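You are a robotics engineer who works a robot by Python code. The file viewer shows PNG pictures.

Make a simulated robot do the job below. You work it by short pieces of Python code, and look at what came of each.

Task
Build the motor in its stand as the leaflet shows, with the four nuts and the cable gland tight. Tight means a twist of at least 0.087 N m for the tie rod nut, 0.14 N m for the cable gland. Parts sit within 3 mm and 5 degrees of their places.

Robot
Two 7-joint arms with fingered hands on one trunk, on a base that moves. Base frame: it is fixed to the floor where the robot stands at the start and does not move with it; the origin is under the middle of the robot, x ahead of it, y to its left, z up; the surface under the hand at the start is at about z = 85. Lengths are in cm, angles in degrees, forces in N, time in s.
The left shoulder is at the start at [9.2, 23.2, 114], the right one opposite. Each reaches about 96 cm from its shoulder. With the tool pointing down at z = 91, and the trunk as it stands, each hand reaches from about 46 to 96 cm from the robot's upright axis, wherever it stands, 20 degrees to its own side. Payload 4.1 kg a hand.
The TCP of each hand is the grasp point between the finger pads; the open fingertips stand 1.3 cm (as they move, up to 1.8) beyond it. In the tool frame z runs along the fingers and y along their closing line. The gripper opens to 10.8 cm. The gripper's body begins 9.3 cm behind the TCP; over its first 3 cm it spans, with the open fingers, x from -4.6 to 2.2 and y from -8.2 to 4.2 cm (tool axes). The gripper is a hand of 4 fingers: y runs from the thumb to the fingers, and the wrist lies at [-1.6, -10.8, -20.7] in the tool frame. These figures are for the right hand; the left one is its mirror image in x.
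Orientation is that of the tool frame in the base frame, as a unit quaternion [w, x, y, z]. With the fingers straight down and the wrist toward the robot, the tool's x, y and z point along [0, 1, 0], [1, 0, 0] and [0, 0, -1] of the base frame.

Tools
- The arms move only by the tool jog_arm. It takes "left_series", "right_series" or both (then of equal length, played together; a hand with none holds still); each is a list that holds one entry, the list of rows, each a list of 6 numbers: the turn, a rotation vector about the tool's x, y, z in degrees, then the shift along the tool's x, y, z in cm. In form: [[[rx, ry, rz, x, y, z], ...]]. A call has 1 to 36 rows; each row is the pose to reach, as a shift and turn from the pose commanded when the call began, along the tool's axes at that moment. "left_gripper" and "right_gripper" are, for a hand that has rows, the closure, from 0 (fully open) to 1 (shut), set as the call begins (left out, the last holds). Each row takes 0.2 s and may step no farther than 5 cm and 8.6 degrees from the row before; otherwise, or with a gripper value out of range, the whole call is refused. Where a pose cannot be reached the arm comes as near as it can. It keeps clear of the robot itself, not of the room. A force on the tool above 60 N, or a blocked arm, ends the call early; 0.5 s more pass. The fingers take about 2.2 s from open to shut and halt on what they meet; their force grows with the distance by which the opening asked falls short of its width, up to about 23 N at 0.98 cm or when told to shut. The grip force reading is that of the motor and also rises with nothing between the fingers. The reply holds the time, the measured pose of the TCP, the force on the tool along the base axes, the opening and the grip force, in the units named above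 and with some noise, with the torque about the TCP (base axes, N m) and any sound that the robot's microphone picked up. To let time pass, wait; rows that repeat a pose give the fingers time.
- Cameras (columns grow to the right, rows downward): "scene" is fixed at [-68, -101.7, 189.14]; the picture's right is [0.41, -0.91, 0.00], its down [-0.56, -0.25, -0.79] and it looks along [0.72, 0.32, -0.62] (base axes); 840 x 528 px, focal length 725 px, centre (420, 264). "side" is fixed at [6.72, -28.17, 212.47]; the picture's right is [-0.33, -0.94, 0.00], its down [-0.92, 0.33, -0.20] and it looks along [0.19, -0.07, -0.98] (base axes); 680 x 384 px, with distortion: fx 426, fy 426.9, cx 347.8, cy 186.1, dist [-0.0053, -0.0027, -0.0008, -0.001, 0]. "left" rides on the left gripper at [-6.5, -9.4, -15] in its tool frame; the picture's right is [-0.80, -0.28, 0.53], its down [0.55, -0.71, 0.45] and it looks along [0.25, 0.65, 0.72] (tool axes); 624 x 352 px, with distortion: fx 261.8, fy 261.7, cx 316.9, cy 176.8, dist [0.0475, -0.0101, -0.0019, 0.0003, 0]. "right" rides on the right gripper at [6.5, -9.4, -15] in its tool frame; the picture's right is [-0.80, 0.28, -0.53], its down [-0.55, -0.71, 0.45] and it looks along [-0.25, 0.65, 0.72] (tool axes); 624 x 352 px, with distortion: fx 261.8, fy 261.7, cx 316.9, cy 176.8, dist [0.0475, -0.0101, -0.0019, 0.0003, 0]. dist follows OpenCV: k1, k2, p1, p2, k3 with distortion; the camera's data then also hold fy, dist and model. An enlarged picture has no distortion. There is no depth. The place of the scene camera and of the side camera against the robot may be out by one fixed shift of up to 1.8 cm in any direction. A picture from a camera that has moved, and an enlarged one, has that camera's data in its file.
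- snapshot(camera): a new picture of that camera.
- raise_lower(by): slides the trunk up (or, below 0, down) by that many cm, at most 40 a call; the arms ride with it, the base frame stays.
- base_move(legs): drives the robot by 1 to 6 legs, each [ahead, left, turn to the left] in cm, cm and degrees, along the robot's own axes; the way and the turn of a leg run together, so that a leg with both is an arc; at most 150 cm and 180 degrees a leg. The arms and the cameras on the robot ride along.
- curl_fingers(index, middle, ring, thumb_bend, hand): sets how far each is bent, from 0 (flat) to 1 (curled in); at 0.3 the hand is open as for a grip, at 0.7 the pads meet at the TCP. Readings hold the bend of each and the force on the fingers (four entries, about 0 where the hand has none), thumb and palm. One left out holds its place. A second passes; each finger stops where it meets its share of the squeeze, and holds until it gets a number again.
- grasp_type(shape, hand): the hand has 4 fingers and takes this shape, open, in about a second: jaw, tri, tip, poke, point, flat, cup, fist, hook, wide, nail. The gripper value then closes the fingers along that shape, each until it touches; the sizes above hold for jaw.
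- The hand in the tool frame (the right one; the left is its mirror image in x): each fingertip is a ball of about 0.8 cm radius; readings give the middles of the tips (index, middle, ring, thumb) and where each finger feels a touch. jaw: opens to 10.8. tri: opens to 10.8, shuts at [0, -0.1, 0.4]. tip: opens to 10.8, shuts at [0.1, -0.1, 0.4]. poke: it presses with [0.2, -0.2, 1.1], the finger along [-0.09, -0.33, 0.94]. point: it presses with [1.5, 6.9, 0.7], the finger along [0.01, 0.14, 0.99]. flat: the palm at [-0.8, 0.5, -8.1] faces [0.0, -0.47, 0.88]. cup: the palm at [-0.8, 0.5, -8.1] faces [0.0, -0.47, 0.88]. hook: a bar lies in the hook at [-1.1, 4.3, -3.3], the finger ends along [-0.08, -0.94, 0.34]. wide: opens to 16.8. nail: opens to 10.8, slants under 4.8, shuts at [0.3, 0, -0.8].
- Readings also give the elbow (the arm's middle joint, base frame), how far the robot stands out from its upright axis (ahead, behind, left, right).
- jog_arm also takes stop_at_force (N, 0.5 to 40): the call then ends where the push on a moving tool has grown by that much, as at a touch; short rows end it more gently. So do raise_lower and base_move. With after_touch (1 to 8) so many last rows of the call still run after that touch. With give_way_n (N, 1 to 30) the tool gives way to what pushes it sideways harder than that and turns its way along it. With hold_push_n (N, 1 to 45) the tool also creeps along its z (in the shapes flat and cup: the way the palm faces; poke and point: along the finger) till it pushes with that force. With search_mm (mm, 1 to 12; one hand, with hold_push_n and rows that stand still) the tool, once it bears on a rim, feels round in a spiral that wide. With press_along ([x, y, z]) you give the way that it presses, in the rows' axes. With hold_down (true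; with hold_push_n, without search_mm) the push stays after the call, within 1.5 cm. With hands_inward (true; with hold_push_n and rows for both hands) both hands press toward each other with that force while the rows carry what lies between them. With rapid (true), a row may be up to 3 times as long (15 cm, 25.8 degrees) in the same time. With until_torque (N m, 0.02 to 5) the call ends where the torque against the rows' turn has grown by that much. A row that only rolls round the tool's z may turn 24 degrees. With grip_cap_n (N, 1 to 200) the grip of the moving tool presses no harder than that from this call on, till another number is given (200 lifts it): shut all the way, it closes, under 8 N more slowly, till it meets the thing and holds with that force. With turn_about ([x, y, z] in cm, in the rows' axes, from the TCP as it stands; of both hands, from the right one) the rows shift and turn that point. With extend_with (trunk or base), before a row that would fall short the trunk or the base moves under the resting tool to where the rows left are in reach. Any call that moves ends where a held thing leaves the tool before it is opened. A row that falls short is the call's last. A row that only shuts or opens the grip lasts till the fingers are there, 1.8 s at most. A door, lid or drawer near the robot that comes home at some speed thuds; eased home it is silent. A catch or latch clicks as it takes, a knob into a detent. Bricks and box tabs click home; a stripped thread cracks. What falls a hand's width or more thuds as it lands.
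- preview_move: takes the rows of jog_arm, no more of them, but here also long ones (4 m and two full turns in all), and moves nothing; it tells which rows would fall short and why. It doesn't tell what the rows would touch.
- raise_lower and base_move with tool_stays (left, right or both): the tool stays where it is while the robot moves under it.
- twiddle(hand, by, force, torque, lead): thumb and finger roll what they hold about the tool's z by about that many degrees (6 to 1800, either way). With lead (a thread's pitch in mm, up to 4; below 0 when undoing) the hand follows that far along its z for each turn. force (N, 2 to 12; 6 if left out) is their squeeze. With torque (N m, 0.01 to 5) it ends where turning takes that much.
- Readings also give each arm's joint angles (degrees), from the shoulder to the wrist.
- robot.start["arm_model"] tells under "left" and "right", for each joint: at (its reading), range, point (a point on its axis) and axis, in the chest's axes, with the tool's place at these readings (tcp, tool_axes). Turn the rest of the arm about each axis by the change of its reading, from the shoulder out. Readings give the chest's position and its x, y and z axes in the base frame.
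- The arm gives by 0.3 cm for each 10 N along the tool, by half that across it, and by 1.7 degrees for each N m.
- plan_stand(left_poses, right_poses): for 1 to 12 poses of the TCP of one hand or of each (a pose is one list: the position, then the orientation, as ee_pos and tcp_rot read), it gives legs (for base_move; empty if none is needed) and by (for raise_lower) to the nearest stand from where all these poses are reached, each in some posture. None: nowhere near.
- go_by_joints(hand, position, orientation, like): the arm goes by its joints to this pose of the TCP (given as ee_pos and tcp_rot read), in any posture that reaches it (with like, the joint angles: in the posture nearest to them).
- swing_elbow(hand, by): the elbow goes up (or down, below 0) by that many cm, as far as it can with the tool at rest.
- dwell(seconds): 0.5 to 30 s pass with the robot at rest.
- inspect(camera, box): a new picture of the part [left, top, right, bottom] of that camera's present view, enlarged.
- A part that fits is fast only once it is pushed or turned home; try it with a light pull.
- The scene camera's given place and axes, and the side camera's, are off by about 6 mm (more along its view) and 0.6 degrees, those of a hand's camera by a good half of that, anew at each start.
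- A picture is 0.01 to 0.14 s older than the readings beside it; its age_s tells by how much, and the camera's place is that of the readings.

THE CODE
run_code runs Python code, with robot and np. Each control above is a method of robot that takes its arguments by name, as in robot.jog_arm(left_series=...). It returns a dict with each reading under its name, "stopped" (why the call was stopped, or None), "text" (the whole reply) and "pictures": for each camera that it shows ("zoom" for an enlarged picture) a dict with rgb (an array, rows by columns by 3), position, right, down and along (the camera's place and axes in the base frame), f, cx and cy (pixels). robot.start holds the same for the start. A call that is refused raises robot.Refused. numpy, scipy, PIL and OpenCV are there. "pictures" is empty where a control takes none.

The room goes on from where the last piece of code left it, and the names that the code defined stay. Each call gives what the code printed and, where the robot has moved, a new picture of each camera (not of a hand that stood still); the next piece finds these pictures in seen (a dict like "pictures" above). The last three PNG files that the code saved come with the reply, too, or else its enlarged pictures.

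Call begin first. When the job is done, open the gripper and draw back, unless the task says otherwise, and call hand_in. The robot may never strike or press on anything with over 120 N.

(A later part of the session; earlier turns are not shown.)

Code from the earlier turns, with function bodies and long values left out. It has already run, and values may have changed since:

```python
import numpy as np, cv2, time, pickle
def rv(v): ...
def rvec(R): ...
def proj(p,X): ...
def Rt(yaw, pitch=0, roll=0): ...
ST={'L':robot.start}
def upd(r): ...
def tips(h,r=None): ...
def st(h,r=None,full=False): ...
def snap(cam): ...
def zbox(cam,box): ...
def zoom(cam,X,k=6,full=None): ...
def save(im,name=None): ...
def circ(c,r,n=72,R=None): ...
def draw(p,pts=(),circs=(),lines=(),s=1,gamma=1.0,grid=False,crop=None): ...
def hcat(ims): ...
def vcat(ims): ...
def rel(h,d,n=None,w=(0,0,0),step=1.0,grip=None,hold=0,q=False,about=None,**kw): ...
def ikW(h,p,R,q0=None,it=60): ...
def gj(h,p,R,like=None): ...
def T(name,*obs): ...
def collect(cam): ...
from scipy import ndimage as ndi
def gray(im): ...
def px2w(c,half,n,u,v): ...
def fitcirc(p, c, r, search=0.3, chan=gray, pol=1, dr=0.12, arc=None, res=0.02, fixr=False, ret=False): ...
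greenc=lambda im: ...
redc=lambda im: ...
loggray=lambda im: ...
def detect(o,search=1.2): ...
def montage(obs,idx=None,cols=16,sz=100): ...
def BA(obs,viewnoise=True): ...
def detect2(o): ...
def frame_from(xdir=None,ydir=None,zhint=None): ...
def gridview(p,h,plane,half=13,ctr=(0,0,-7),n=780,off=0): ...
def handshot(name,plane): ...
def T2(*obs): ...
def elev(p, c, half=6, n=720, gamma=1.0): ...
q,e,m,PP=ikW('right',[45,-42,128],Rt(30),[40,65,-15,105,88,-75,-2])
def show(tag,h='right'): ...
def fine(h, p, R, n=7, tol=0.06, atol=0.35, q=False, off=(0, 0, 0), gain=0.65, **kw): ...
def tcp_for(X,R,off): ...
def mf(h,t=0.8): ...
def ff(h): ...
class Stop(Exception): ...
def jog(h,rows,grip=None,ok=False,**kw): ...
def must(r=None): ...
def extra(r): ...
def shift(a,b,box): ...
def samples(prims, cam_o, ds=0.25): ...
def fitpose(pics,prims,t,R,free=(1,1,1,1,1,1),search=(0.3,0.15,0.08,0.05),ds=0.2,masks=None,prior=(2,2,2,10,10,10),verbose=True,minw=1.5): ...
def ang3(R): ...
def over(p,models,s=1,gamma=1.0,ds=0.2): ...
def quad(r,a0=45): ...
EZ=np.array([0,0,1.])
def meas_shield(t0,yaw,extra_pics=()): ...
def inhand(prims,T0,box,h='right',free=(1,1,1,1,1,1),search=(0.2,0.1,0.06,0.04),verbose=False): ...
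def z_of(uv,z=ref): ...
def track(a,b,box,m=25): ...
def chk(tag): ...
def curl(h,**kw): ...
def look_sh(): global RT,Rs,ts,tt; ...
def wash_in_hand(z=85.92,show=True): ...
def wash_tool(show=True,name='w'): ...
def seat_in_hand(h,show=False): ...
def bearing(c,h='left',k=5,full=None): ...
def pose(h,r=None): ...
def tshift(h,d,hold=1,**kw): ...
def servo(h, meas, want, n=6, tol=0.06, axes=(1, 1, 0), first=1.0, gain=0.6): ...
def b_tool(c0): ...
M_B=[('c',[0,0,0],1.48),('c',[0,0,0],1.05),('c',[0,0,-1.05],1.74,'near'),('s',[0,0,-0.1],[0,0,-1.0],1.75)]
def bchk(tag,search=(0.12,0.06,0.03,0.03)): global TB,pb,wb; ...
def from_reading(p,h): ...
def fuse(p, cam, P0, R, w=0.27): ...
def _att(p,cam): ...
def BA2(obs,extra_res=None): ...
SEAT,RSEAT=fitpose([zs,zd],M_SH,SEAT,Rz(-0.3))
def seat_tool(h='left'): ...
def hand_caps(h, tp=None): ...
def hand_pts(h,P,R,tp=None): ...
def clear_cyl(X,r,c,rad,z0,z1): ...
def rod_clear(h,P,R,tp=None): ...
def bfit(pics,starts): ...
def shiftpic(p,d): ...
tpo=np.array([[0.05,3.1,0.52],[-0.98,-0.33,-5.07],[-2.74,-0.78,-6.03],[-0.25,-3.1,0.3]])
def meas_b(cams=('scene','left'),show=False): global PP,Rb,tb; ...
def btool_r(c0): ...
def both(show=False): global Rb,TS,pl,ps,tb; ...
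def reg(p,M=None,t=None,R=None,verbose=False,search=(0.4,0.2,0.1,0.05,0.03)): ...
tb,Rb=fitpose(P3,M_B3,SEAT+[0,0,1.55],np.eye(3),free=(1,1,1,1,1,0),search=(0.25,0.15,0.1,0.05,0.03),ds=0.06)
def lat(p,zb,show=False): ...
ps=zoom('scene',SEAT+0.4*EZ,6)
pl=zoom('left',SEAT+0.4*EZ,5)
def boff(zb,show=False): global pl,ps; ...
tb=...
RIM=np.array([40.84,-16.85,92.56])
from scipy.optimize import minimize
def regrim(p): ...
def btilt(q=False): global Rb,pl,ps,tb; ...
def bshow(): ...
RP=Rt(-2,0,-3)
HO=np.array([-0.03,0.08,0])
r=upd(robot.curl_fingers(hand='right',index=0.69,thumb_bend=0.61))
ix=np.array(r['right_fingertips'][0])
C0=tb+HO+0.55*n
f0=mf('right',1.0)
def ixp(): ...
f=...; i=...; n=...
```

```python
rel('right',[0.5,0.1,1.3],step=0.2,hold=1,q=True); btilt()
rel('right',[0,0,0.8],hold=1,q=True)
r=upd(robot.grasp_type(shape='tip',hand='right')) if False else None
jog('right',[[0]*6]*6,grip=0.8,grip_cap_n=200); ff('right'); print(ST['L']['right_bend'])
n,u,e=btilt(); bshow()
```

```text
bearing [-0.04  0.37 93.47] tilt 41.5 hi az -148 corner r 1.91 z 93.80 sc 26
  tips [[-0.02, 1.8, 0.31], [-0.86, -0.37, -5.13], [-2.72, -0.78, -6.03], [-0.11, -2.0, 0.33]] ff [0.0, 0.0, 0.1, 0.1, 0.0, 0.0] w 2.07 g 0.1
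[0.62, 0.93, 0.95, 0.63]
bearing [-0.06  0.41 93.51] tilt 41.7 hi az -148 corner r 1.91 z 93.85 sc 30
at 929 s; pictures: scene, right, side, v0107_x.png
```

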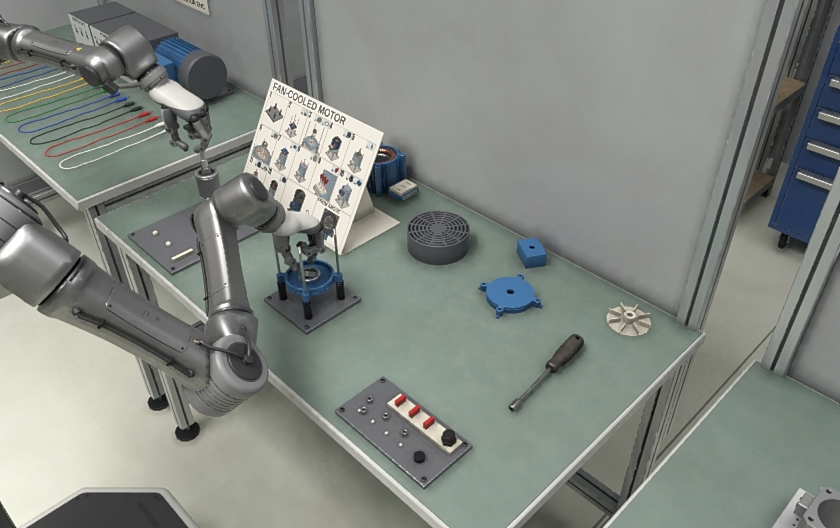

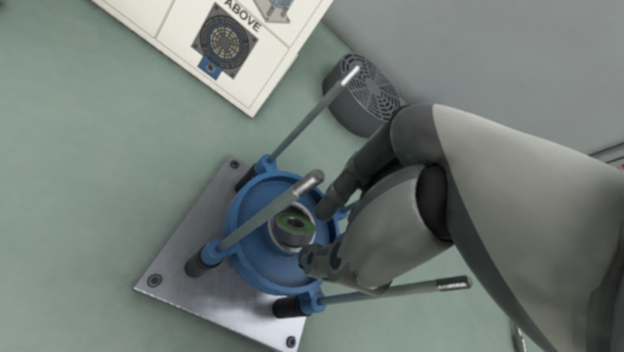

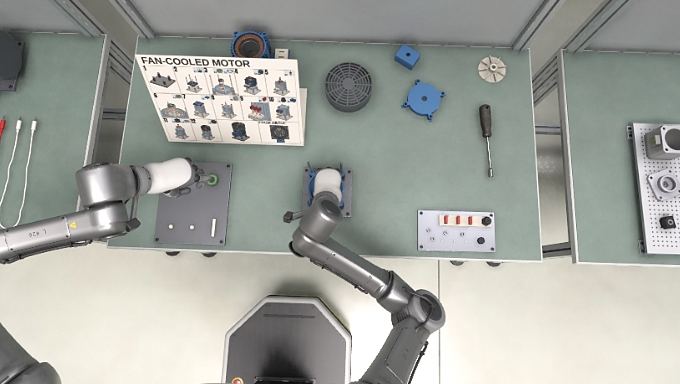

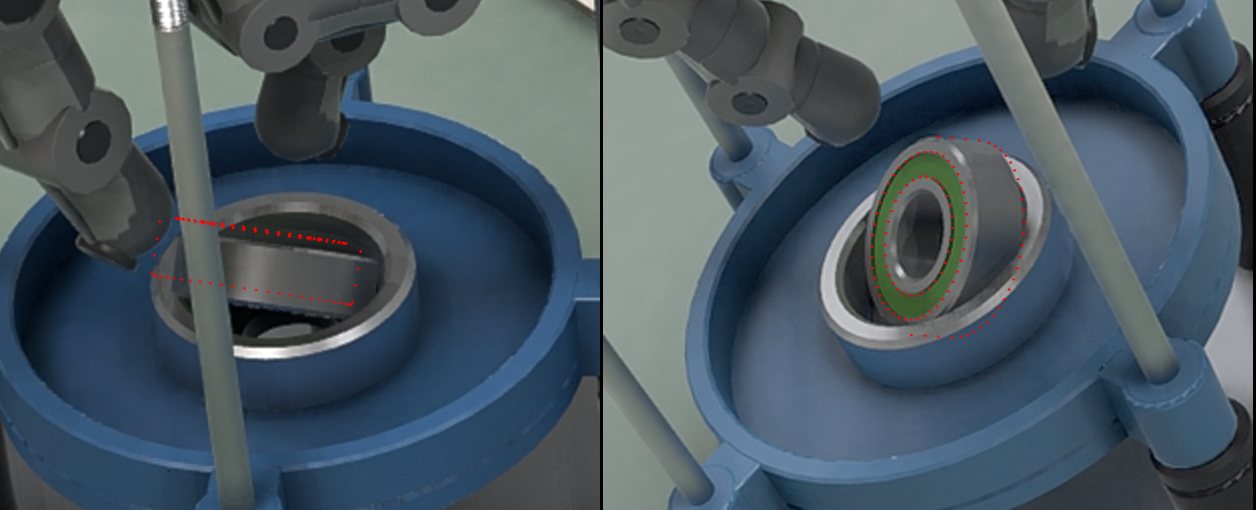

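```python
CAMS=['scene','left']
def btilt(q=False,cams=None):
    global tb,Rb,ps,pl,PP
    PP=[regrim(zoom(c,SEAT,{'scene':6,'left':5,'right':2.5}[c])) for c in (cams or CAMS)]; ps,pl=PP[:2]
    G=[ndi.gaussian_filter(np.clip(greenc(p['rgb']).astype(np.float32),0,25),0.7) for p in PP]
    def smp(g,p,t,r,R):
        U=proj(p,circ(t,r,120,R)); return ndi.map_coordinates(g,[U[:,1],U[:,0]],order=1,mode='nearest')
    def score(x,d):
        t=x[:3]; R=rv([x[3]*20,x[4]*20,0]); s=0
        for g,p in zip(G,PP):
            s+=(smp(g,p,t,1.46-d,R)-smp(g,p,t,1.46+d,R)).mean()+(smp(g,p,t,1.06+d,R)-smp(g,p,t,1.06-d,R)).mean()
        return -s
    best=None
    for w in(1,0.5,0.0):
        for dz in(0,-0.4):
            x=np.r_[tb+[0,0,dz],rvec(Rb)[:2]*w/20]
            for d,sx in((0.16,0.15),(0.05,0.04)):
                m=minimize(score,x,args=(d,),method='Nelder-Mead',options=dict(xatol=0.004,fatol=0.02,initial_simplex=np.vstack([x,x+np.eye(5)*sx]))); x=m.x
            if best is None or m.fun<best.fun: best=m
    x=best.x; tb=x[:3]; Rb=rv([x[3]*20,x[4]*20,0]); n=Rb[:,2]; th=np.degrees(np.arccos(n[2])); u=-np.r_[n[:2],0]/np.linalg.norm(n[:2]); e=np.cross(np.cross(n,u),n); e/=np.linalg.norm(e)
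    cn=tb+1.75*e-1.1*n-RIM
    if not q: print('bearing',np.round(tb-[RIM[0],RIM[1],0],2),'tilt %.1f hi az %.0f'%(th,np.degrees(np.arctan2(u[1],u[0]))),'corner r %.2f z %.2f'%(np.hypot(*cn[:2]),cn[2]+RIM[2]),'sc %.0f'%-best.fun)
    return n,u,e
tb=np.r_[RIM[:2],92.8]+0.55*Rb[:,2]
n,u,e=btilt(cams=['scene','left','right'])
save(vcat([hcat([over(ps,[(M_B,tb,Rb)],s=2)[250:760,560:1160],over(pl,[(M_B,tb,Rb)],s=2,gamma=0.7)[100:610,300:950]]),over(PP[2],[(M_B,tb,Rb)])]))
```

```text
bearing [ 0.06  0.13 93.25] tilt 41.5 hi az -147 corner r 1.92 z 93.59 sc 52
at 929 s; pictures: v0108_x.png
```

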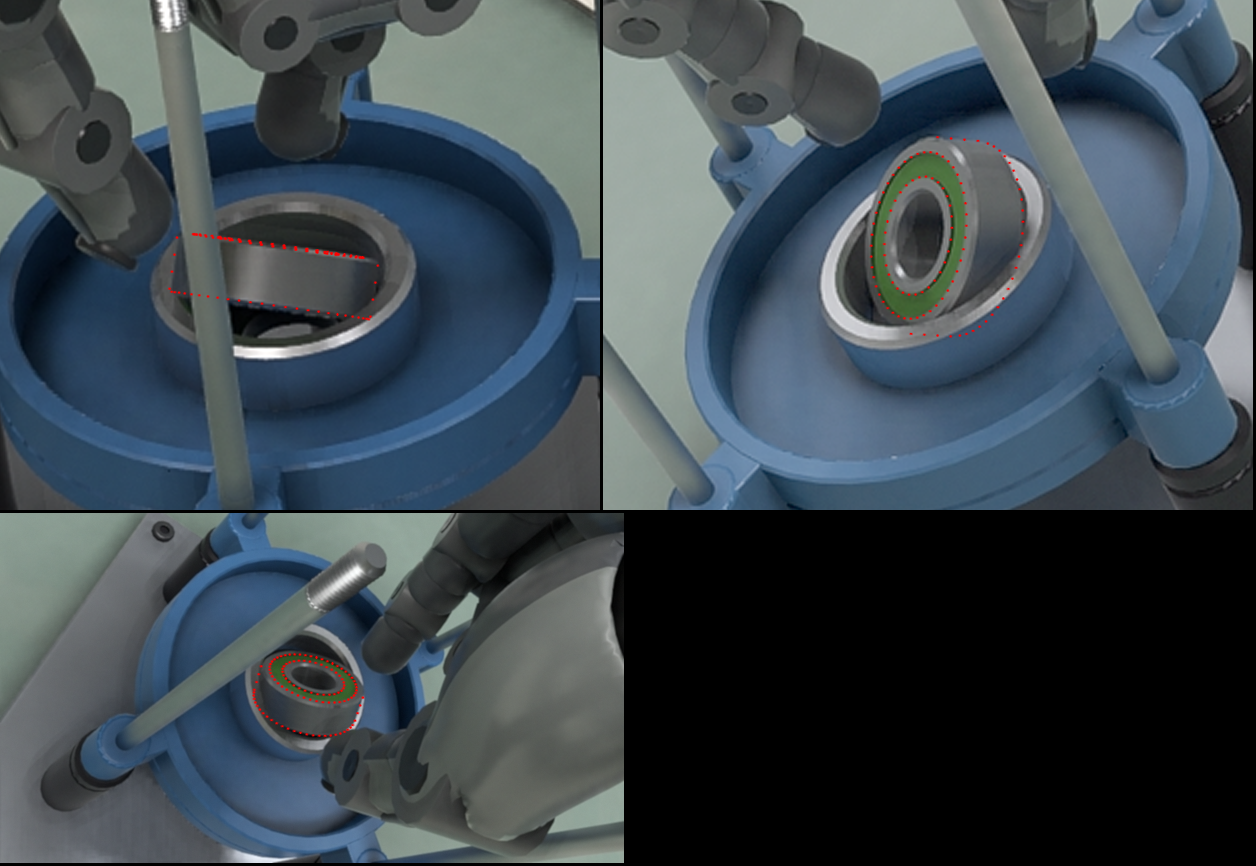

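```python
th=np.array([-0.11,-1.95,0.33]); RL=Rt(3,0,-5)
C0=tb+HO+0.6*n; print(C0,rod_clear('right',tcp_for(C0,RL,th),RL),rod_clear('right',tcp_for(C0+[-2,-0.8,0.4],RL,th),RL))
rel('right',[0,0,0.8],hold=1,q=True)
fine('right',C0+[0.45,0.3,2.3],RL,off=th,tol=0.12)
fine('right',C0+[0.45,0.3,0.9],RL,off=th,tol=0.08)
f0=mf('right',1.0)
def thp(): return np.round(tips('right')[3]-HO-[RIM[0],RIM[1],0],2)
for i in range(10):
    rel('right',[-0.045,-0.03,-0.1],hold=1,q=True); f=mf('right',0.5)-f0
    if np.linalg.norm(f)>1.0: break
print(i,np.round(f,1),thp(),extra(ST['L'])); CAMS=['scene','left','right']; btilt()
ud=np.array([np.cos(np.radians(-152)),np.sin(np.radians(-152)),0]); vd=np.cross(EZ,ud)
for i in range(12):
    fh=-f@ud; dv=np.clip(f@vd*0.02,-0.04,0.04)
    d=(ud*0.1 if fh<2.5 and f[2]<2.2 else EZ*0.09)+vd*dv
    rel('right',d,hold=1,q=True); f=mf('right',0.5)-f0; print(i,np.round(d,2),np.round(f,1),thp(),end=' '); n,u,e=btilt()
    if np.linalg.norm(f)>7 or n[2]>np.cos(np.radians(8)): break
print(extra(ST['L'])); bshow()
```

```text
[ 41.208 -16.429  93.704] [0.1   1.957 2.04  1.034] [0.977 1.538 1.157 0.441]
fine 1 err [ 0.05 -0.05 -0.02] R p [ 43.65 -15.94  96.3 ] ypr [ 3.1 -0.1 -4.9] F [-0.1 -0.3  0. ] T [-0.01  0.02  0.  ] w 2.08 g 0.0 stop: None
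fine 7 err [ 0.02  0.07 -0.01] R p [ 43.62 -15.82  94.91] ypr [ 3.1 -0.1 -4.9] F [-0.3 -0.9  0.3] T [ 0.02  0.01 -0.03] w 2.08 g 0.1 stop: None
7 [ 0.1 -0.6  1. ] [ 0.43  0.4  93.91] right_touch: [-, -, -, [0.31, -2.16, 1.32]]
bearing [ 0.1   0.15 93.31] tilt 41.0 hi az -143 corner r 1.87 z 93.63 sc 22
0 [-0.08 -0.06  0.  ] [-0.4  0.4 -0.2] [ 0.45  0.43 93.85] bearing [ 0.12  0.15 93.27] tilt 40.0 hi az -144 corner r 1.87 z 93.56 sc 21
1 [-0.09 -0.04  0.  ] [ 0.2 -0.1  0.1] [ 0.36  0.38 93.76] bearing [ 0.12  0.14 93.26] tilt 39.9 hi az -144 corner r 1.87 z 93.54 sc 22
2 [-0.09 -0.05  0.  ] [0.9 0.6 0.7] [ 0.29  0.25 93.85] bearing [ 0.12  0.13 93.24] tilt 39.6 hi az -145 corner r 1.88 z 93.51 sc 22
3 [-0.09 -0.04  0.  ] [1.5 0.2 1.6] [ 0.27  0.24 93.83] bearing [ 0.05  0.1  93.32] tilt 34.7 hi az -147 corner r 1.97 z 93.41 sc 26
4 [-0.08 -0.06  0.  ] [ 2.  -0.6  1.8] [ 0.15  0.07 93.94] bearing [-0.02  0.07 93.42] tilt 28.8 hi az -147 corner r 2.04 z 93.30 sc 33
5 [-0.07 -0.07  0.  ] [ 3.1 -0.7  2.7] [ 0.09  0.03 93.89] bearing [-0.05  0.04 93.44] tilt 29.0 hi az -147 corner r 2.08 z 93.33 sc 32
6 [ 0.02 -0.04  0.09] [ 2.9 -1.   2.3] [ 0.12  0.12 94.09] bearing [-0.14 -0.01 93.56] tilt 22.3 hi az -151 corner r 2.16 z 93.21 sc 40
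7 [ 0.02 -0.04  0.09] [ 1.5 -0.2  1.2] [ 0.11  0.16 94.12] bearing [-0.16  0.04 93.65] tilt 20.5 hi az -144 corner r 2.14 z 93.23 sc 41
8 [-0.08 -0.06  0.  ] [ 1.  -0.8  1. ] [ 0.11 -0.05 93.94] bearing [-0.15 -0.01 93.59] tilt 21.2 hi az -150 corner r 2.16 z 93.20 sc 41
9 [-0.08 -0.07  0.  ] [ 1.6 -0.5  1.6] [ 0.02  0.04 94.05] bearing [-0.15 -0.02 93.57] tilt 21.4 hi az -152 corner r 2.18 z 93.19 sc 40
10 [-0.08 -0.07  0.  ] [ 1.4 -0.7  2.5] [-0.25  0.03 94.19] bearing [-0.33 -0.05 93.73] tilt 13.1 hi az -163 corner r 2.28 z 93.06 sc 40
11 [ 0.01 -0.02  0.09] [0.4 0.7 1.3] [-0.18 -0.15 94.11] bearing [-0.37 -0.11 93.76] tilt 11.5 hi az -158 corner r 2.32 z 93.03 sc 39
right_touch: [-, -, -, [0.31, -2.6, 0.71]]
at 960 s; pictures: scene, right, side, v0109_x.png
```

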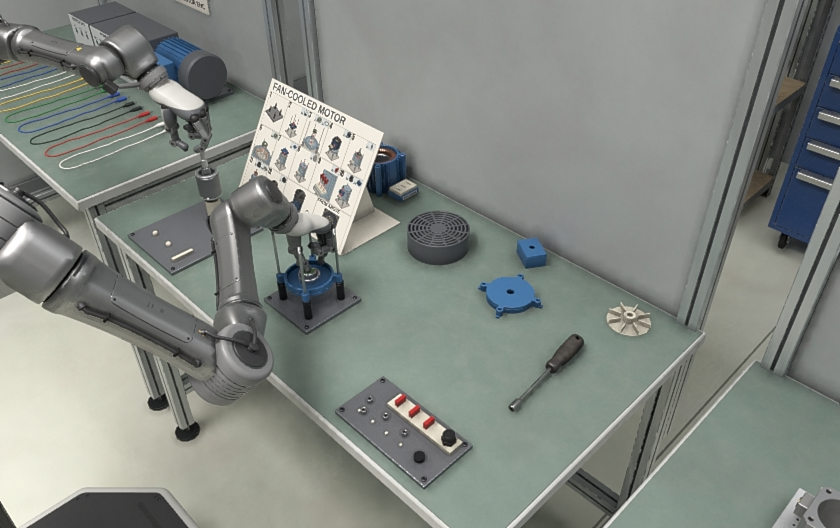

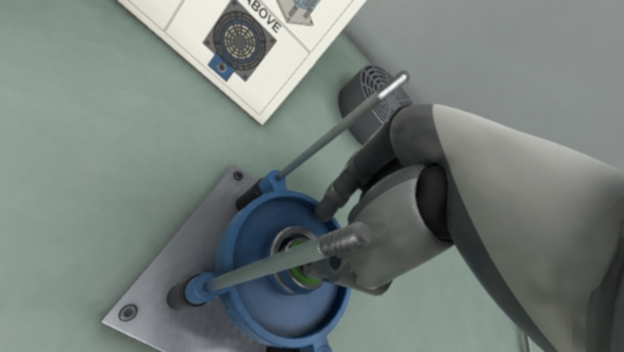

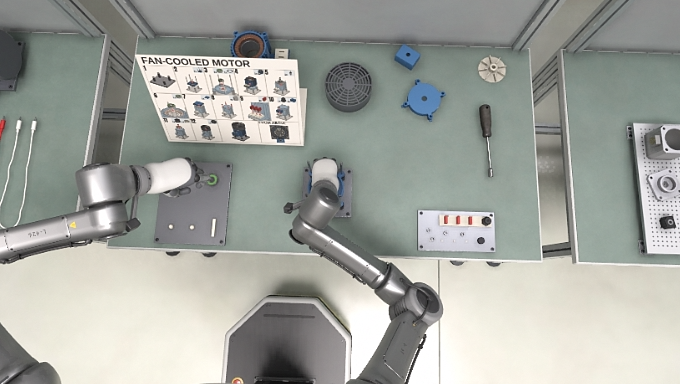

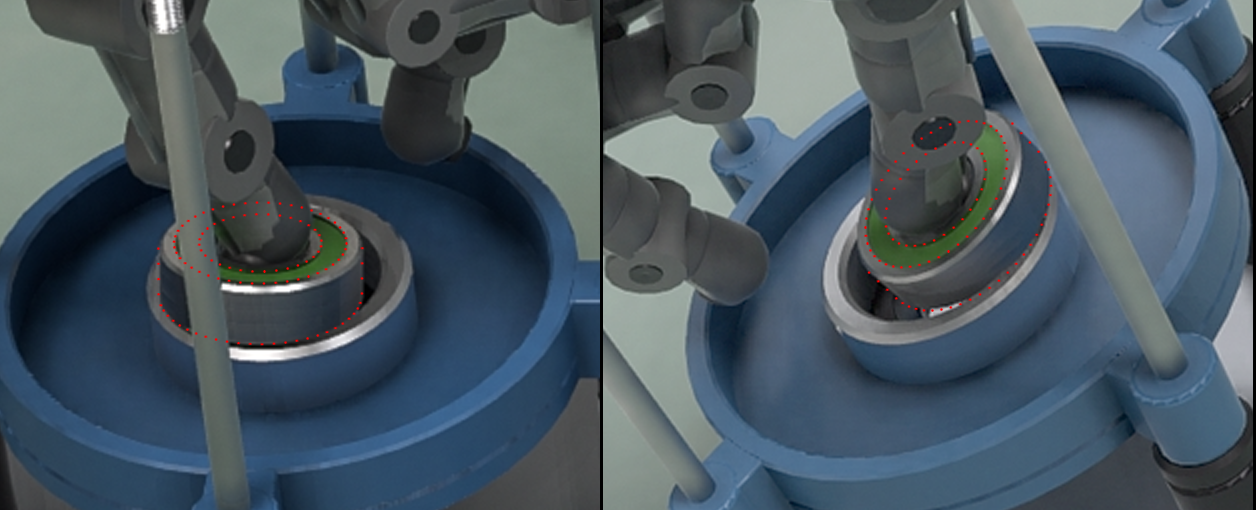

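```python
ud=np.array([-1.,0.05,0]); vd=np.cross(EZ,ud)
for i in range(18):
    fh=-f@ud; dv=np.clip(f@vd*0.02,-0.04,0.04)
    d=(ud*0.13 if fh<2.2 and f[2]<1.8 else EZ*0.08)+vd*dv
    rel('right',d,hold=1,q=True); f=mf('right',0.5)-f0; print(i,np.round(f,1),thp(),end=' '); n,u,e=btilt()
    if np.linalg.norm(f)>6 or n[0]<-0.2 or np.hypot(*(tb-RIM)[:2])>1.45: break
print(extra(ST['L'])); bshow()
```

```text
0 [ 0.6 -0.1  0.6] [-0.32 -0.09 94.02] bearing [-0.41 -0.12 93.78] tilt 10.0 hi az -162 corner r 2.34 z 93.00 sc 40
1 [ 1.  -0.3  1.3] [-0.49 -0.05 94.18] bearing [-0.52 -0.13 93.81] tilt 7.0 hi az -166 corner r 2.41 z 92.93 sc 42
2 [ 1.1 -0.5  2.4] [-0.56 -0.06 94.04] bearing [-0.55 -0.14 93.82] tilt 6.0 hi az -169 corner r 2.42 z 92.91 sc 42
3 [ 0.4 -0.4  1.7] [-0.77 -0.11 94.31] bearing [-0.76 -0.12 93.91] tilt 2.8 hi az -169 corner r 2.57 z 92.90 sc 47
4 [-0.3 -0.1  0.4] [-0.82 -0.05 94.37] bearing [-0.81 -0.09 93.89] tilt 4.1 hi az 177 corner r 2.64 z 92.92 sc 46
5 [-0.1 -0.1  0.6] [-0.97 -0.07 94.25] bearing [-0.86 -0.06 93.9 ] tilt 3.1 hi az 179 corner r 2.67 z 92.90 sc 47
6 [0.6 0.4 1.6] [-0.92 -0.23 94.22] bearing [-0.98 -0.08 93.91] tilt 0.3 hi az 132 corner r 2.48 z 92.82 sc 49
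7 [0.3 0.1 1.6] [-1.11 -0.16 94.11] bearing [-1.18 -0.04 93.9 ] tilt 0.8 hi az 40 corner r 1.11 z 92.83 sc 49
8 [0.1 0.  1.8] [-1.16 -0.07 94.26] bearing [-1.21 -0.04 93.9 ] tilt 1.0 hi az -11 corner r 0.65 z 92.83 sc 51
9 [0.7 0.6 2.3] [-1.28 -0.17 94.14] bearing [-1.29 -0.04 93.9 ] tilt 0.9 hi az 9 corner r 0.51 z 92.83 sc 51
10 [-0.3  0.   0.9] [-1.3  -0.13 94.14] bearing [-1.55 -0.02 93.93] tilt 0.9 hi az -90 corner r 2.37 z 92.86 sc 51
right_touch: [-, -, -, [0.02, -1.91, 0.74]]
at 973 s; pictures: scene, right, side, v0110_x.png
```

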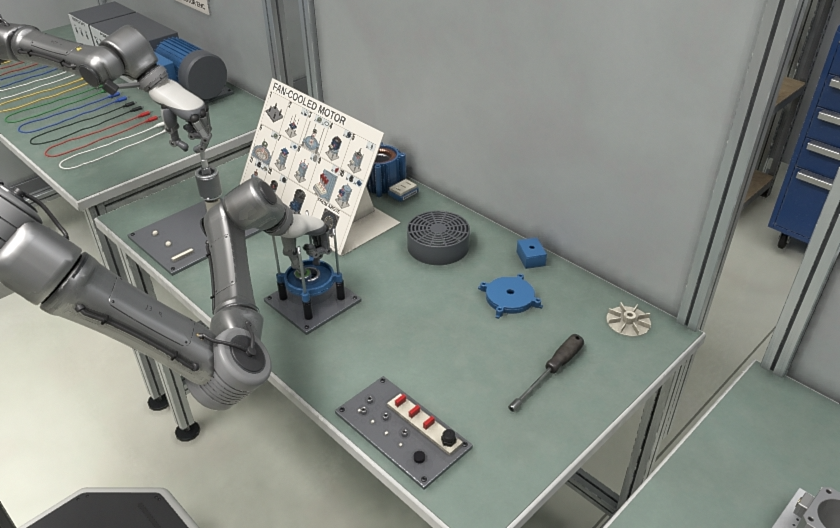

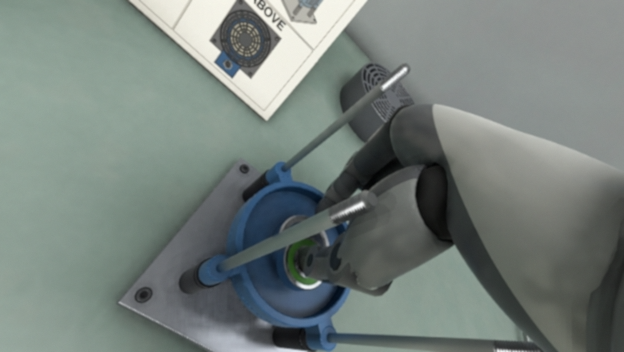

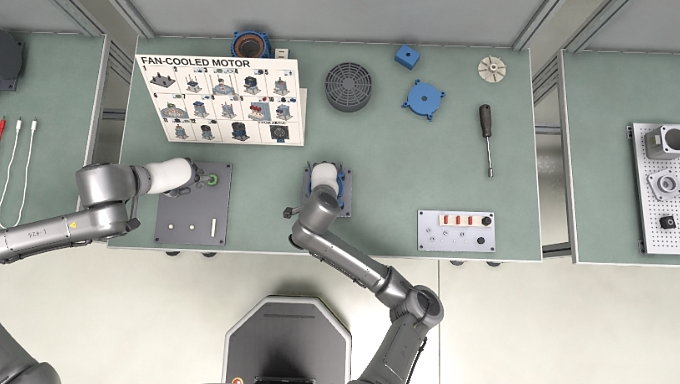

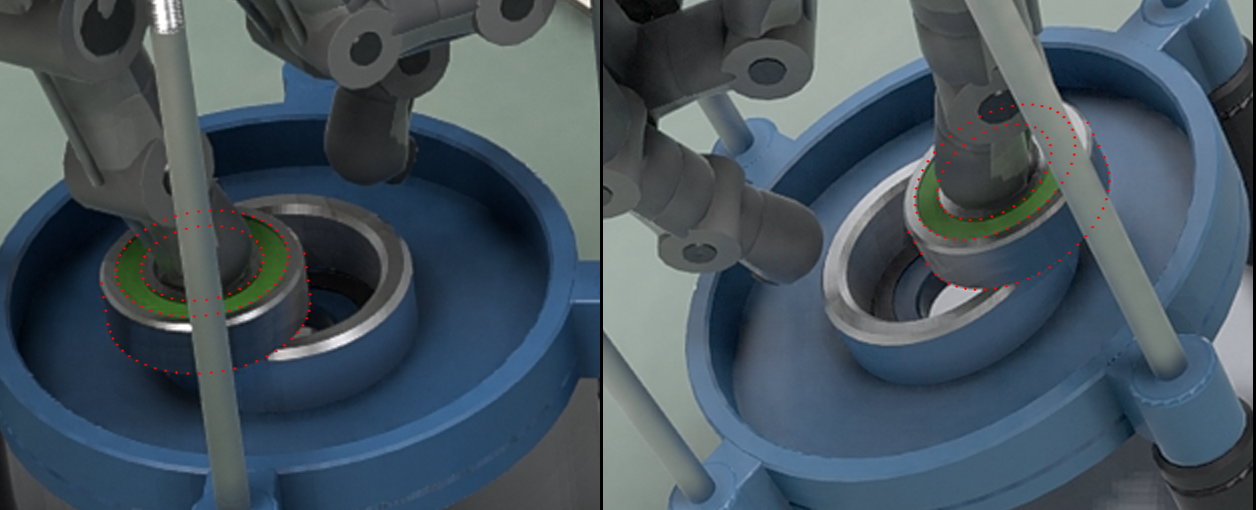

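```python
rel('right',[0.12,0,0.1],hold=1,q=True)
rel('right',[0.2,0,0.5],step=0.12,hold=1,q=True); btilt()
rel('right',[0,0,1.4],step=0.4,hold=1,q=True); n,u,e=btilt()
assert n[2]>0.997
RB=Rt(-3,0.5,-4); want=np.array([-0.03,0.03,0.37]); B=tb+HO; B[2]=93.85
print(rod_clear('right',tcp_for(B,RB,want),RB,tpo),rod_clear('right',tcp_for(B+[1.5,0,-0.3],RB,want),RB,tpo))
fine('right',B+EZ*1.9,RB,off=want,tol=0.12)
jog('right',[[0]*6]*5,grip=0.6); ff('right')
t_,r_,pr,c=btool_r(B); P,R=pose('right'); d=R@(t_-want); print(t_,r_,d)
save(vcat([hcat([draw(ps,s=2)[250:760,560:1160],draw(pl,s=2,gamma=0.7)[100:610,300:950]]),draw(pr,circs=[(c,1.47)])]))
```

```text
bearing [-1.38 -0.08 93.9 ] tilt 0.8 hi az 64 corner r 1.63 z 92.82 sc 50
bearing [-1.38 -0.09 93.88] tilt 0.4 hi az 47 corner r 1.21 z 92.79 sc 67
[2.131 0.733 0.623 1.628] [1.317 1.196 0.867 0.488]
fine 3 err [-0.06 -0.02  0.01] R p [ 39.34 -16.83  96.13] ypr [-2.9  0.6 -3.9] F [ 0.2  0.5 -0.8] T [ 0.04 -0.   -0.01] w 2.07 g 0.1 stop: None
  tips [[0.01, 2.93, 0.44], [-0.86, -0.37, -5.13], [-2.72, -0.78, -6.03], [-0.29, -3.02, 0.36]] ff [0.1, 0.1, 0.0, 0.1, 0.0, 0.0] w 4.17 g 0.0
[ 0.051 -0.036  2.306] 1.4737975214773094 [-0.049 -0.049 -1.937]
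at 980 s; pictures: scene, right, side, v0111_x.png
```

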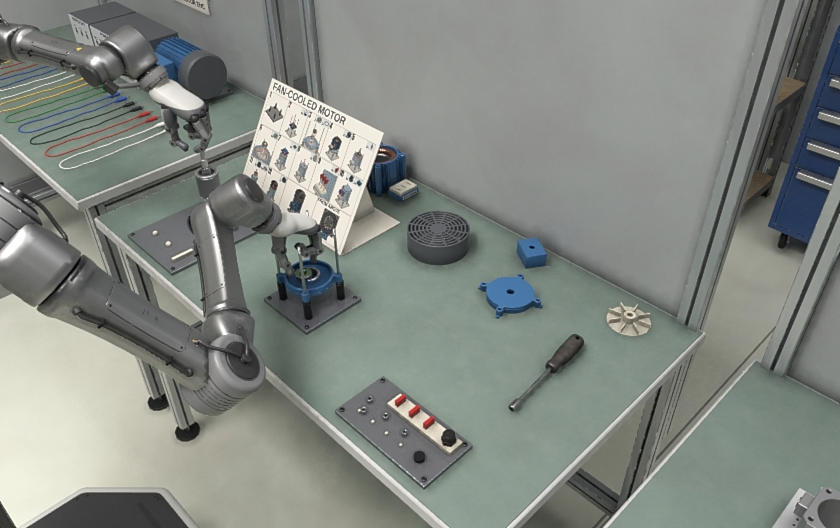

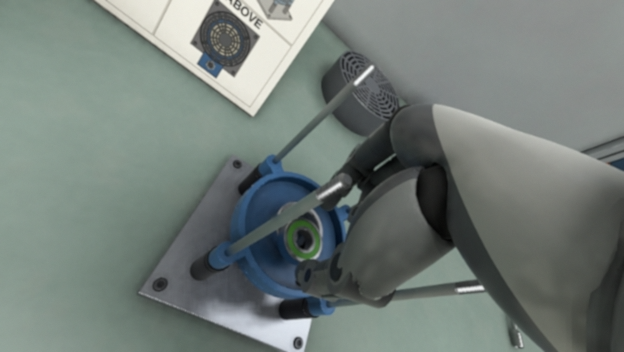

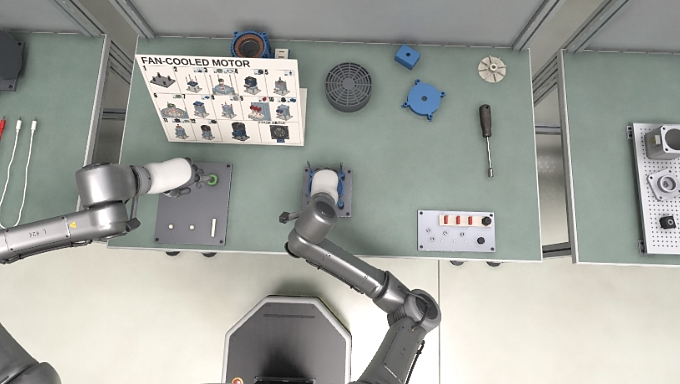

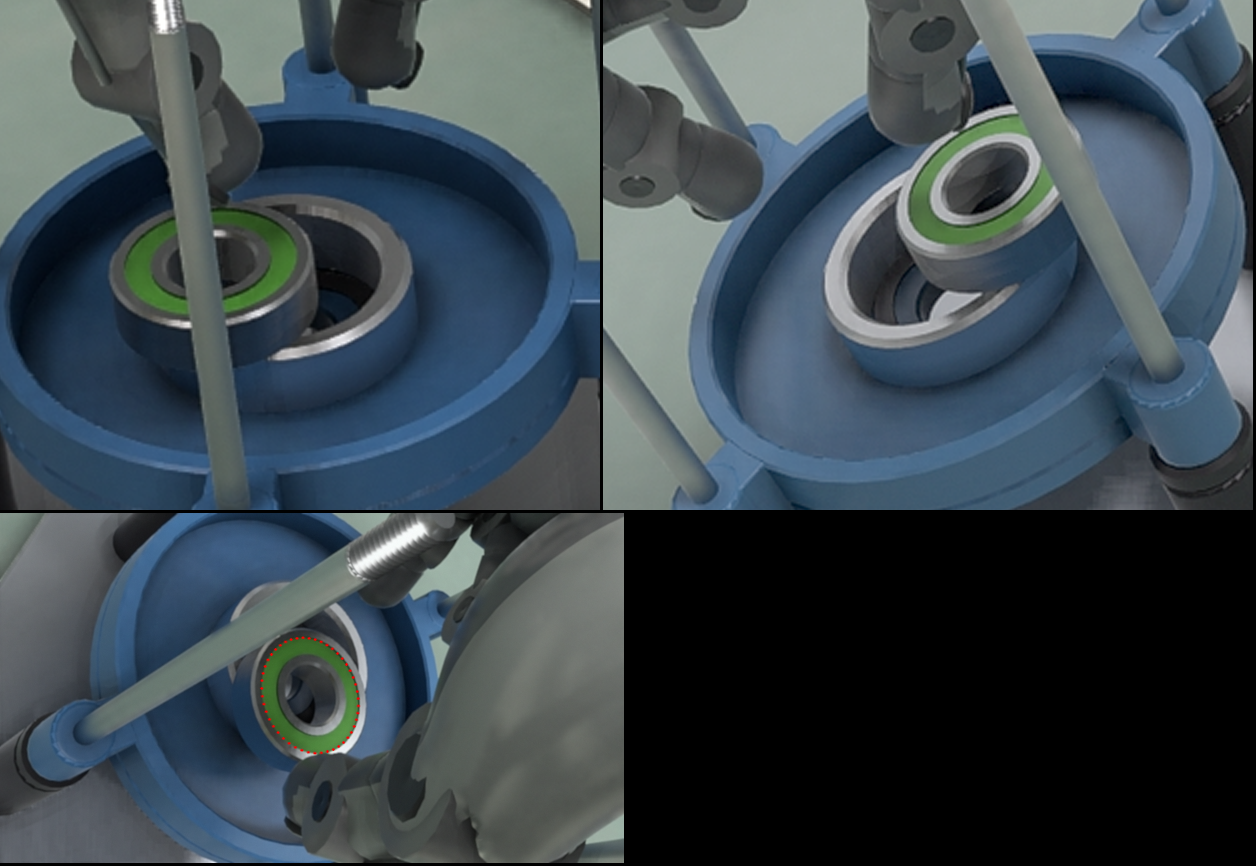

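```python
jog('right',[[0]*6]*4,grip=0.65); ff('right')
rel('right',[d[0],d[1],d[2]+0.25],step=0.3,hold=1,stop_at_force=3); must()
for i in range(6):
    T=[btool_r(B) for k in range(2)]; t_=np.mean([t[0] for t in T],0); r_=np.mean([t[1] for t in T]); P,R=pose('right'); d=R@(t_-want); print(np.round(t_,2),round(r_,4),np.round(d,2),extra(ST['L']))
    if abs(d[2])<0.04 and np.linalg.norm(d[:2])<0.1: break
    rel('right',d*0.7,hold=1,q=True)
jog('right',[[0]*6]*12,grip=1.0,grip_cap_n=2.5); st('right'); ff('right'); print(extra(ST['L']))
t_,r_,pr,c=btool_r(B); print(t_,r_); btilt()
save(vcat([hcat([draw(ps,s=2)[250:760,560:1160],draw(pl,s=2,gamma=0.7)[100:610,300:950]]),draw(pr,circs=[(c,1.47)])]))
```

```text
tips [[0.03, 2.58, 0.42], [-0.99, -0.4, -5.13], [-2.67, -0.75, -5.84], [-0.23, -2.58, 0.29]] ff [0.0, 0.0, 0.0, 0.0, 0.1, 0.0] w 3.82 g 0.0
R p [ 39.41 -16.83  94.38] ypr [-2.9  0.6 -3.9] F [ 0.5 -1.2  0.7] T [-0.    0.01  0.  ] w 3.83 g 0.1 stop: None
[0.   0.02 0.55] 1.4739 [-0.01  0.02 -0.18] 
[-0.04  0.07  0.51] 1.4782 [ 0.04 -0.02 -0.14] 
[-0.03  0.02  0.4 ] 1.4738 [-0.01  0.   -0.03] 
R p [ 39.29 -16.71  94.21] ypr [-2.9  0.6 -3.9] F [-0.6 -0.2 -0.5] T [-0.02 -0.03 -0.04] w 3.12 g 2.3 stop: None
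  tips [[-0.05, 2.32, 0.42], [-0.92, -0.36, -5.58], [-2.71, -0.72, -6.44], [-0.12, -2.32, 0.36]] ff [1.9, 0.1, 0.0, 0.0, 1.8, 0.1] w 3.12 g 2.3
right_touch: [[-0.01, 1.71, 0.41], -, -, [-0.14, -1.59, 0.45]]
[-0.024  0.053  0.395] 1.470906785352887
bearing [-1.36 -0.06 93.9 ] tilt 1.1 hi az -177 corner r 3.13 z 92.84 sc 77
at 986 s; pictures: scene, right, side, v0112_x.png
```

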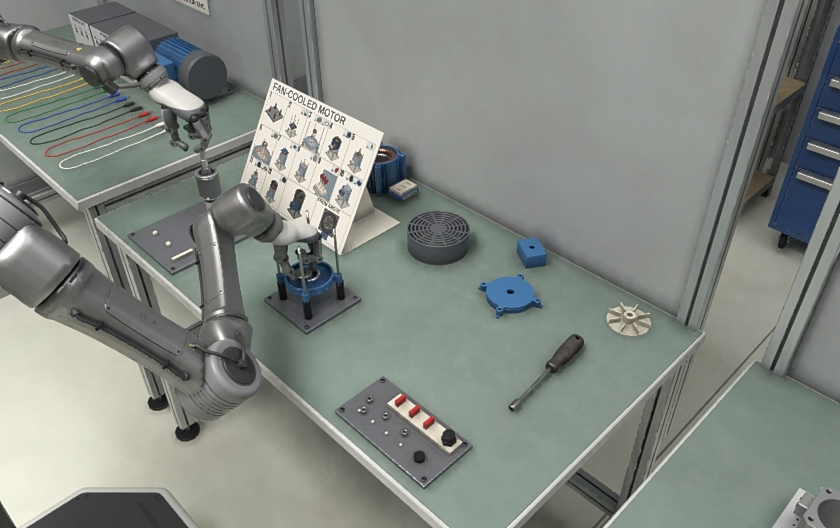

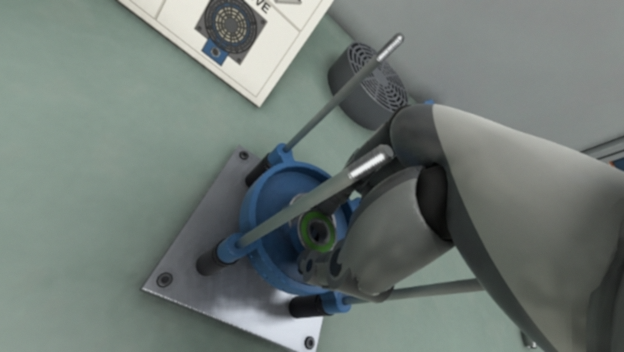

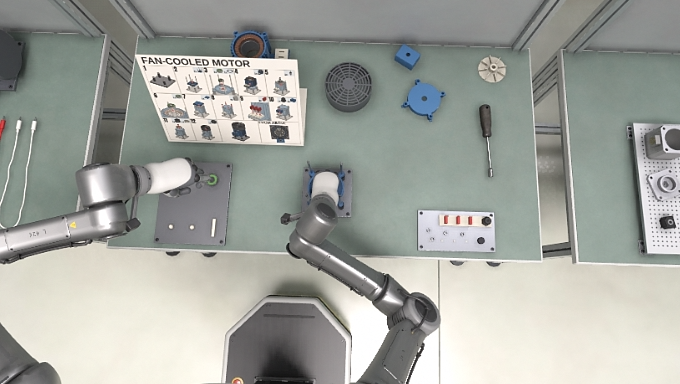

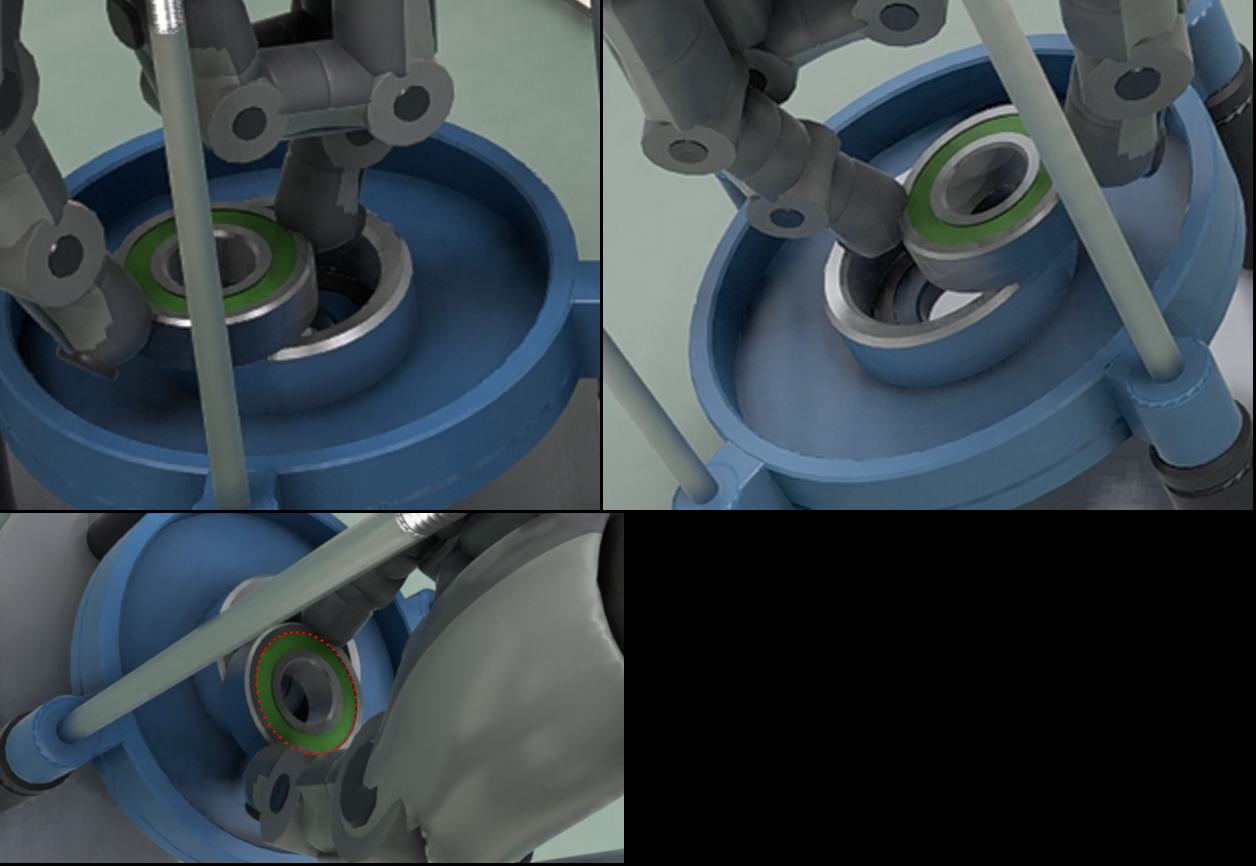

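```python
CAMS=['scene','left']
for k in range(3):
    rel('right',[0,0,0.1],hold=1,step=0.05,q=True); n,u,e=btilt(); t_,r_,pr,c=btool_r(np.r_[B[:2],tb[2]-0.05]); print(np.round(t_,2),round(r_,4),ST['L']['right_finger forces'])
    if n[2]<np.cos(np.radians(3)): break
mf('right',1.5); btilt()
```

```text
bearing [-1.34 -0.1  93.98] tilt 1.4 hi az 180 corner r 3.12 z 92.92 sc 49
[-0.01  0.04  0.39] 1.4679 [1.8, 0.1, 0.0, 0.0, 1.9, 0.0]
bearing [-1.37 -0.07 94.04] tilt 1.3 hi az 178 corner r 3.14 z 92.98 sc 48
[-0.    0.03  0.37] 1.465 [1.8, 0.1, 0.1, 0.0, 1.8, 0.0]
bearing [-1.3  -0.1  94.14] tilt 1.3 hi az 179 corner r 3.08 z 93.08 sc 49
[-0.04  0.08  0.46] 1.4729 [1.8, 0.1, 0.0, 0.0, 1.9, 0.1]
bearing [-1.29 -0.12 94.17] tilt 1.5 hi az -178 corner r 3.08 z 93.12 sc 49
at 991 s; pictures: scene, right, side, 2587_zoom.png, 2590_zoom.png, 2592_zoom.png
```

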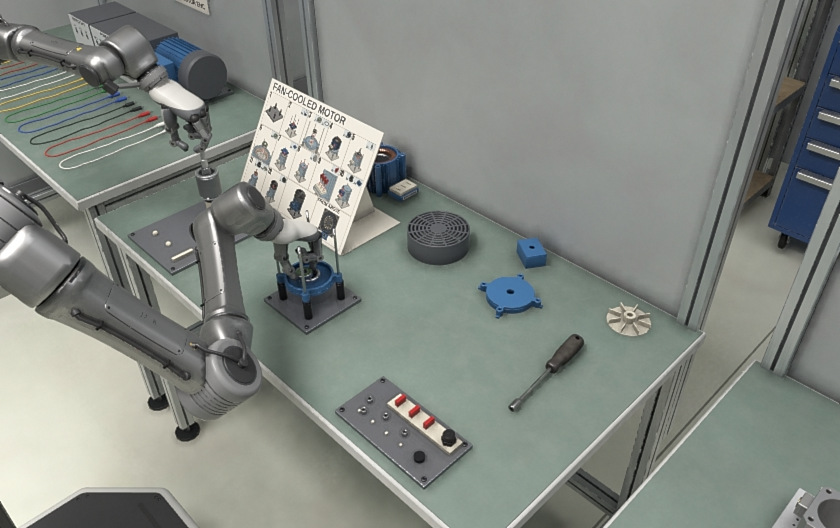

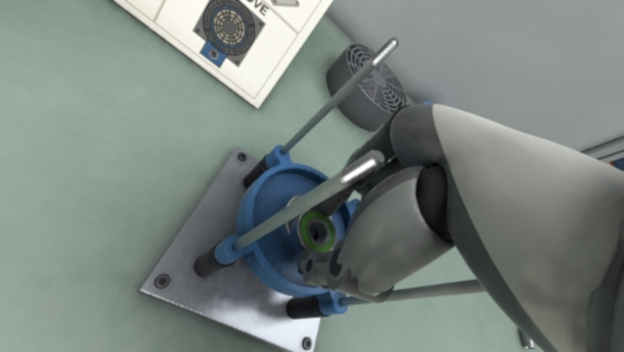

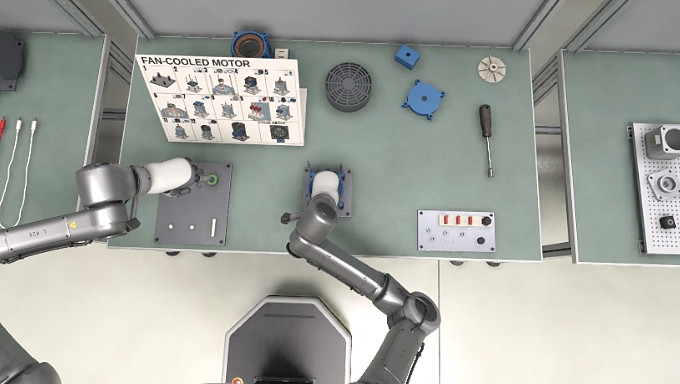

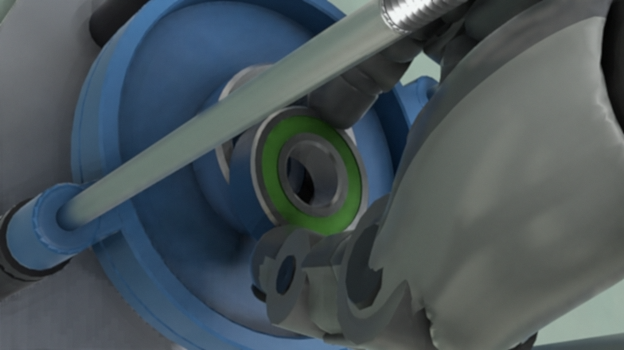

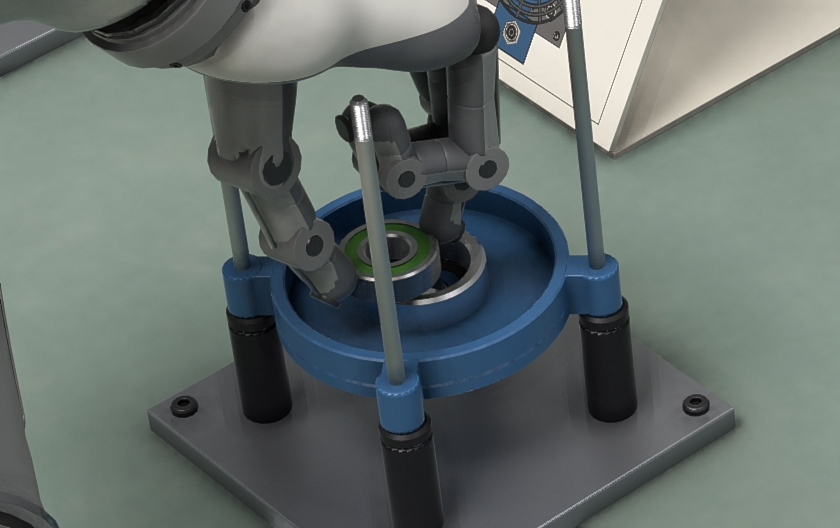

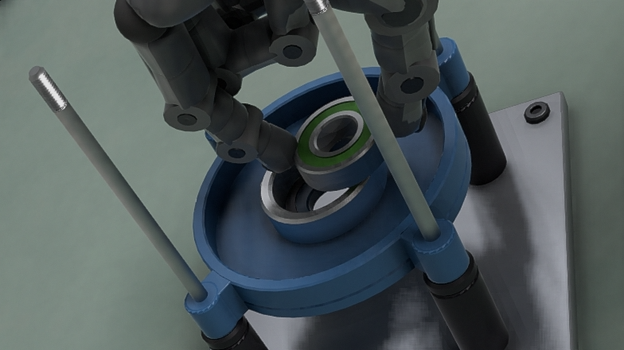

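```python
d=np.r_[RIM[:2]-tb[:2],0]; rel('right',d,step=0.15,hold=2,q=True); tb=tb+d; n,u,e=btilt()
f0=mf('right',1.0); print(f0)
for i in range(16):
    o=(tb-1.1*n-RIM)[:2]
    dz=-0.08 if np.linalg.norm(o)<0.06 or tb[2]>94.05 else (-0.03 if np.linalg.norm(o)<0.1 else 0)
    rel('right',np.r_[-np.clip(o*0.6,-0.08,0.08),dz],hold=1,q=True); f=mf('right',0.5)-f0
    tb=tb+[0,0,dz*0.8]; print(i,np.round(f,1),ST['L']['right_finger forces'],end=' '); n,u,e=btilt()
    if f[2]>1.3 or n[2]<np.cos(np.radians(4)): break
ff('right'); print(extra(ST['L'])); print(boff(tb[2])); bshow()
```

```text
bearing [-0.07  0.04 94.17] tilt 1.5 hi az -169 corner r 1.84 z 93.12 sc 52
[ 0.13  -0.004 -0.58 ]
0 [-0.2 -0.2 -0.3] [1.7, 0.0, 0.0, 0.0, 1.7, 0.1] bearing [ 0.03  0.07 94.07] tilt 1.3 hi az -173 corner r 1.74 z 93.01 sc 53
1 [-0.2 -0.2 -0.2] [1.8, 0.0, 0.0, 0.0, 1.8, 0.1] bearing [ 0.03  0.07 94.06] tilt 1.3 hi az -171 corner r 1.74 z 93.00 sc 53
2 [-0.2  0.   0. ] [1.8, 0.0, 0.0, 0.0, 1.7, 0.0] bearing [-0.02 -0.08 93.96] tilt 1.4 hi az -170 corner r 1.81 z 92.90 sc 54
3 [-0.3 -0.   0. ] [1.8, 0.1, 0.0, 0.0, 1.8, 0.0] bearing [ 0.06 -0.01 93.95] tilt 1.4 hi az -168 corner r 1.72 z 92.89 sc 54
4 [ 0.2  0.3 -0.2] [1.9, 0.0, 0.1, 0.0, 1.8, 0.0] bearing [-0.01 -0.06 93.85] tilt 1.4 hi az -170 corner r 1.80 z 92.79 sc 54
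5 [-0.   0.   0.3] [1.8, 0.1, 0.1, 0.0, 1.7, 0.0] bearing [-0.04 -0.02 93.74] tilt 1.4 hi az -168 corner r 1.82 z 92.68 sc 53
6 [-0.  -0.2  0.5] [1.8, 0.1, 0.0, 0.0, 1.8, 0.1] bearing [ 0.06  0.02 93.74] tilt 1.4 hi az -170 corner r 1.71 z 92.68 sc 54
7 [-0.2 -0.2 -0.1] [1.8, 0.0, 0.0, 0.1, 1.7, 0.0] bearing [ 0.03  0.05 93.64] tilt 1.6 hi az -147 corner r 1.72 z 92.58 sc 54
8 [ 0.8 -0.1  1.4] [3.5, 0.1, 0.1, 0.0, 1.5, 0.0] bearing [-0.02  0.04 93.59] tilt 1.5 hi az -147 corner r 1.77 z 92.53 sc 53
  tips [[-0.05, 2.32, 0.42], [-0.92, -0.36, -5.58], [-2.71, -0.72, -6.44], [-0.12, -2.32, 0.36]] ff [3.5, 0.1, 0.1, 0.0, 1.5, 0.0] w 3.07 g 2.7
right_touch: [[-0.07, 1.94, 0.69], -, -, [-0.1, -1.48, 0.39]]
offset [0.    0.007]
[0.    0.007]
at 1003 s; pictures: scene, right, side, v0113_x.png
```

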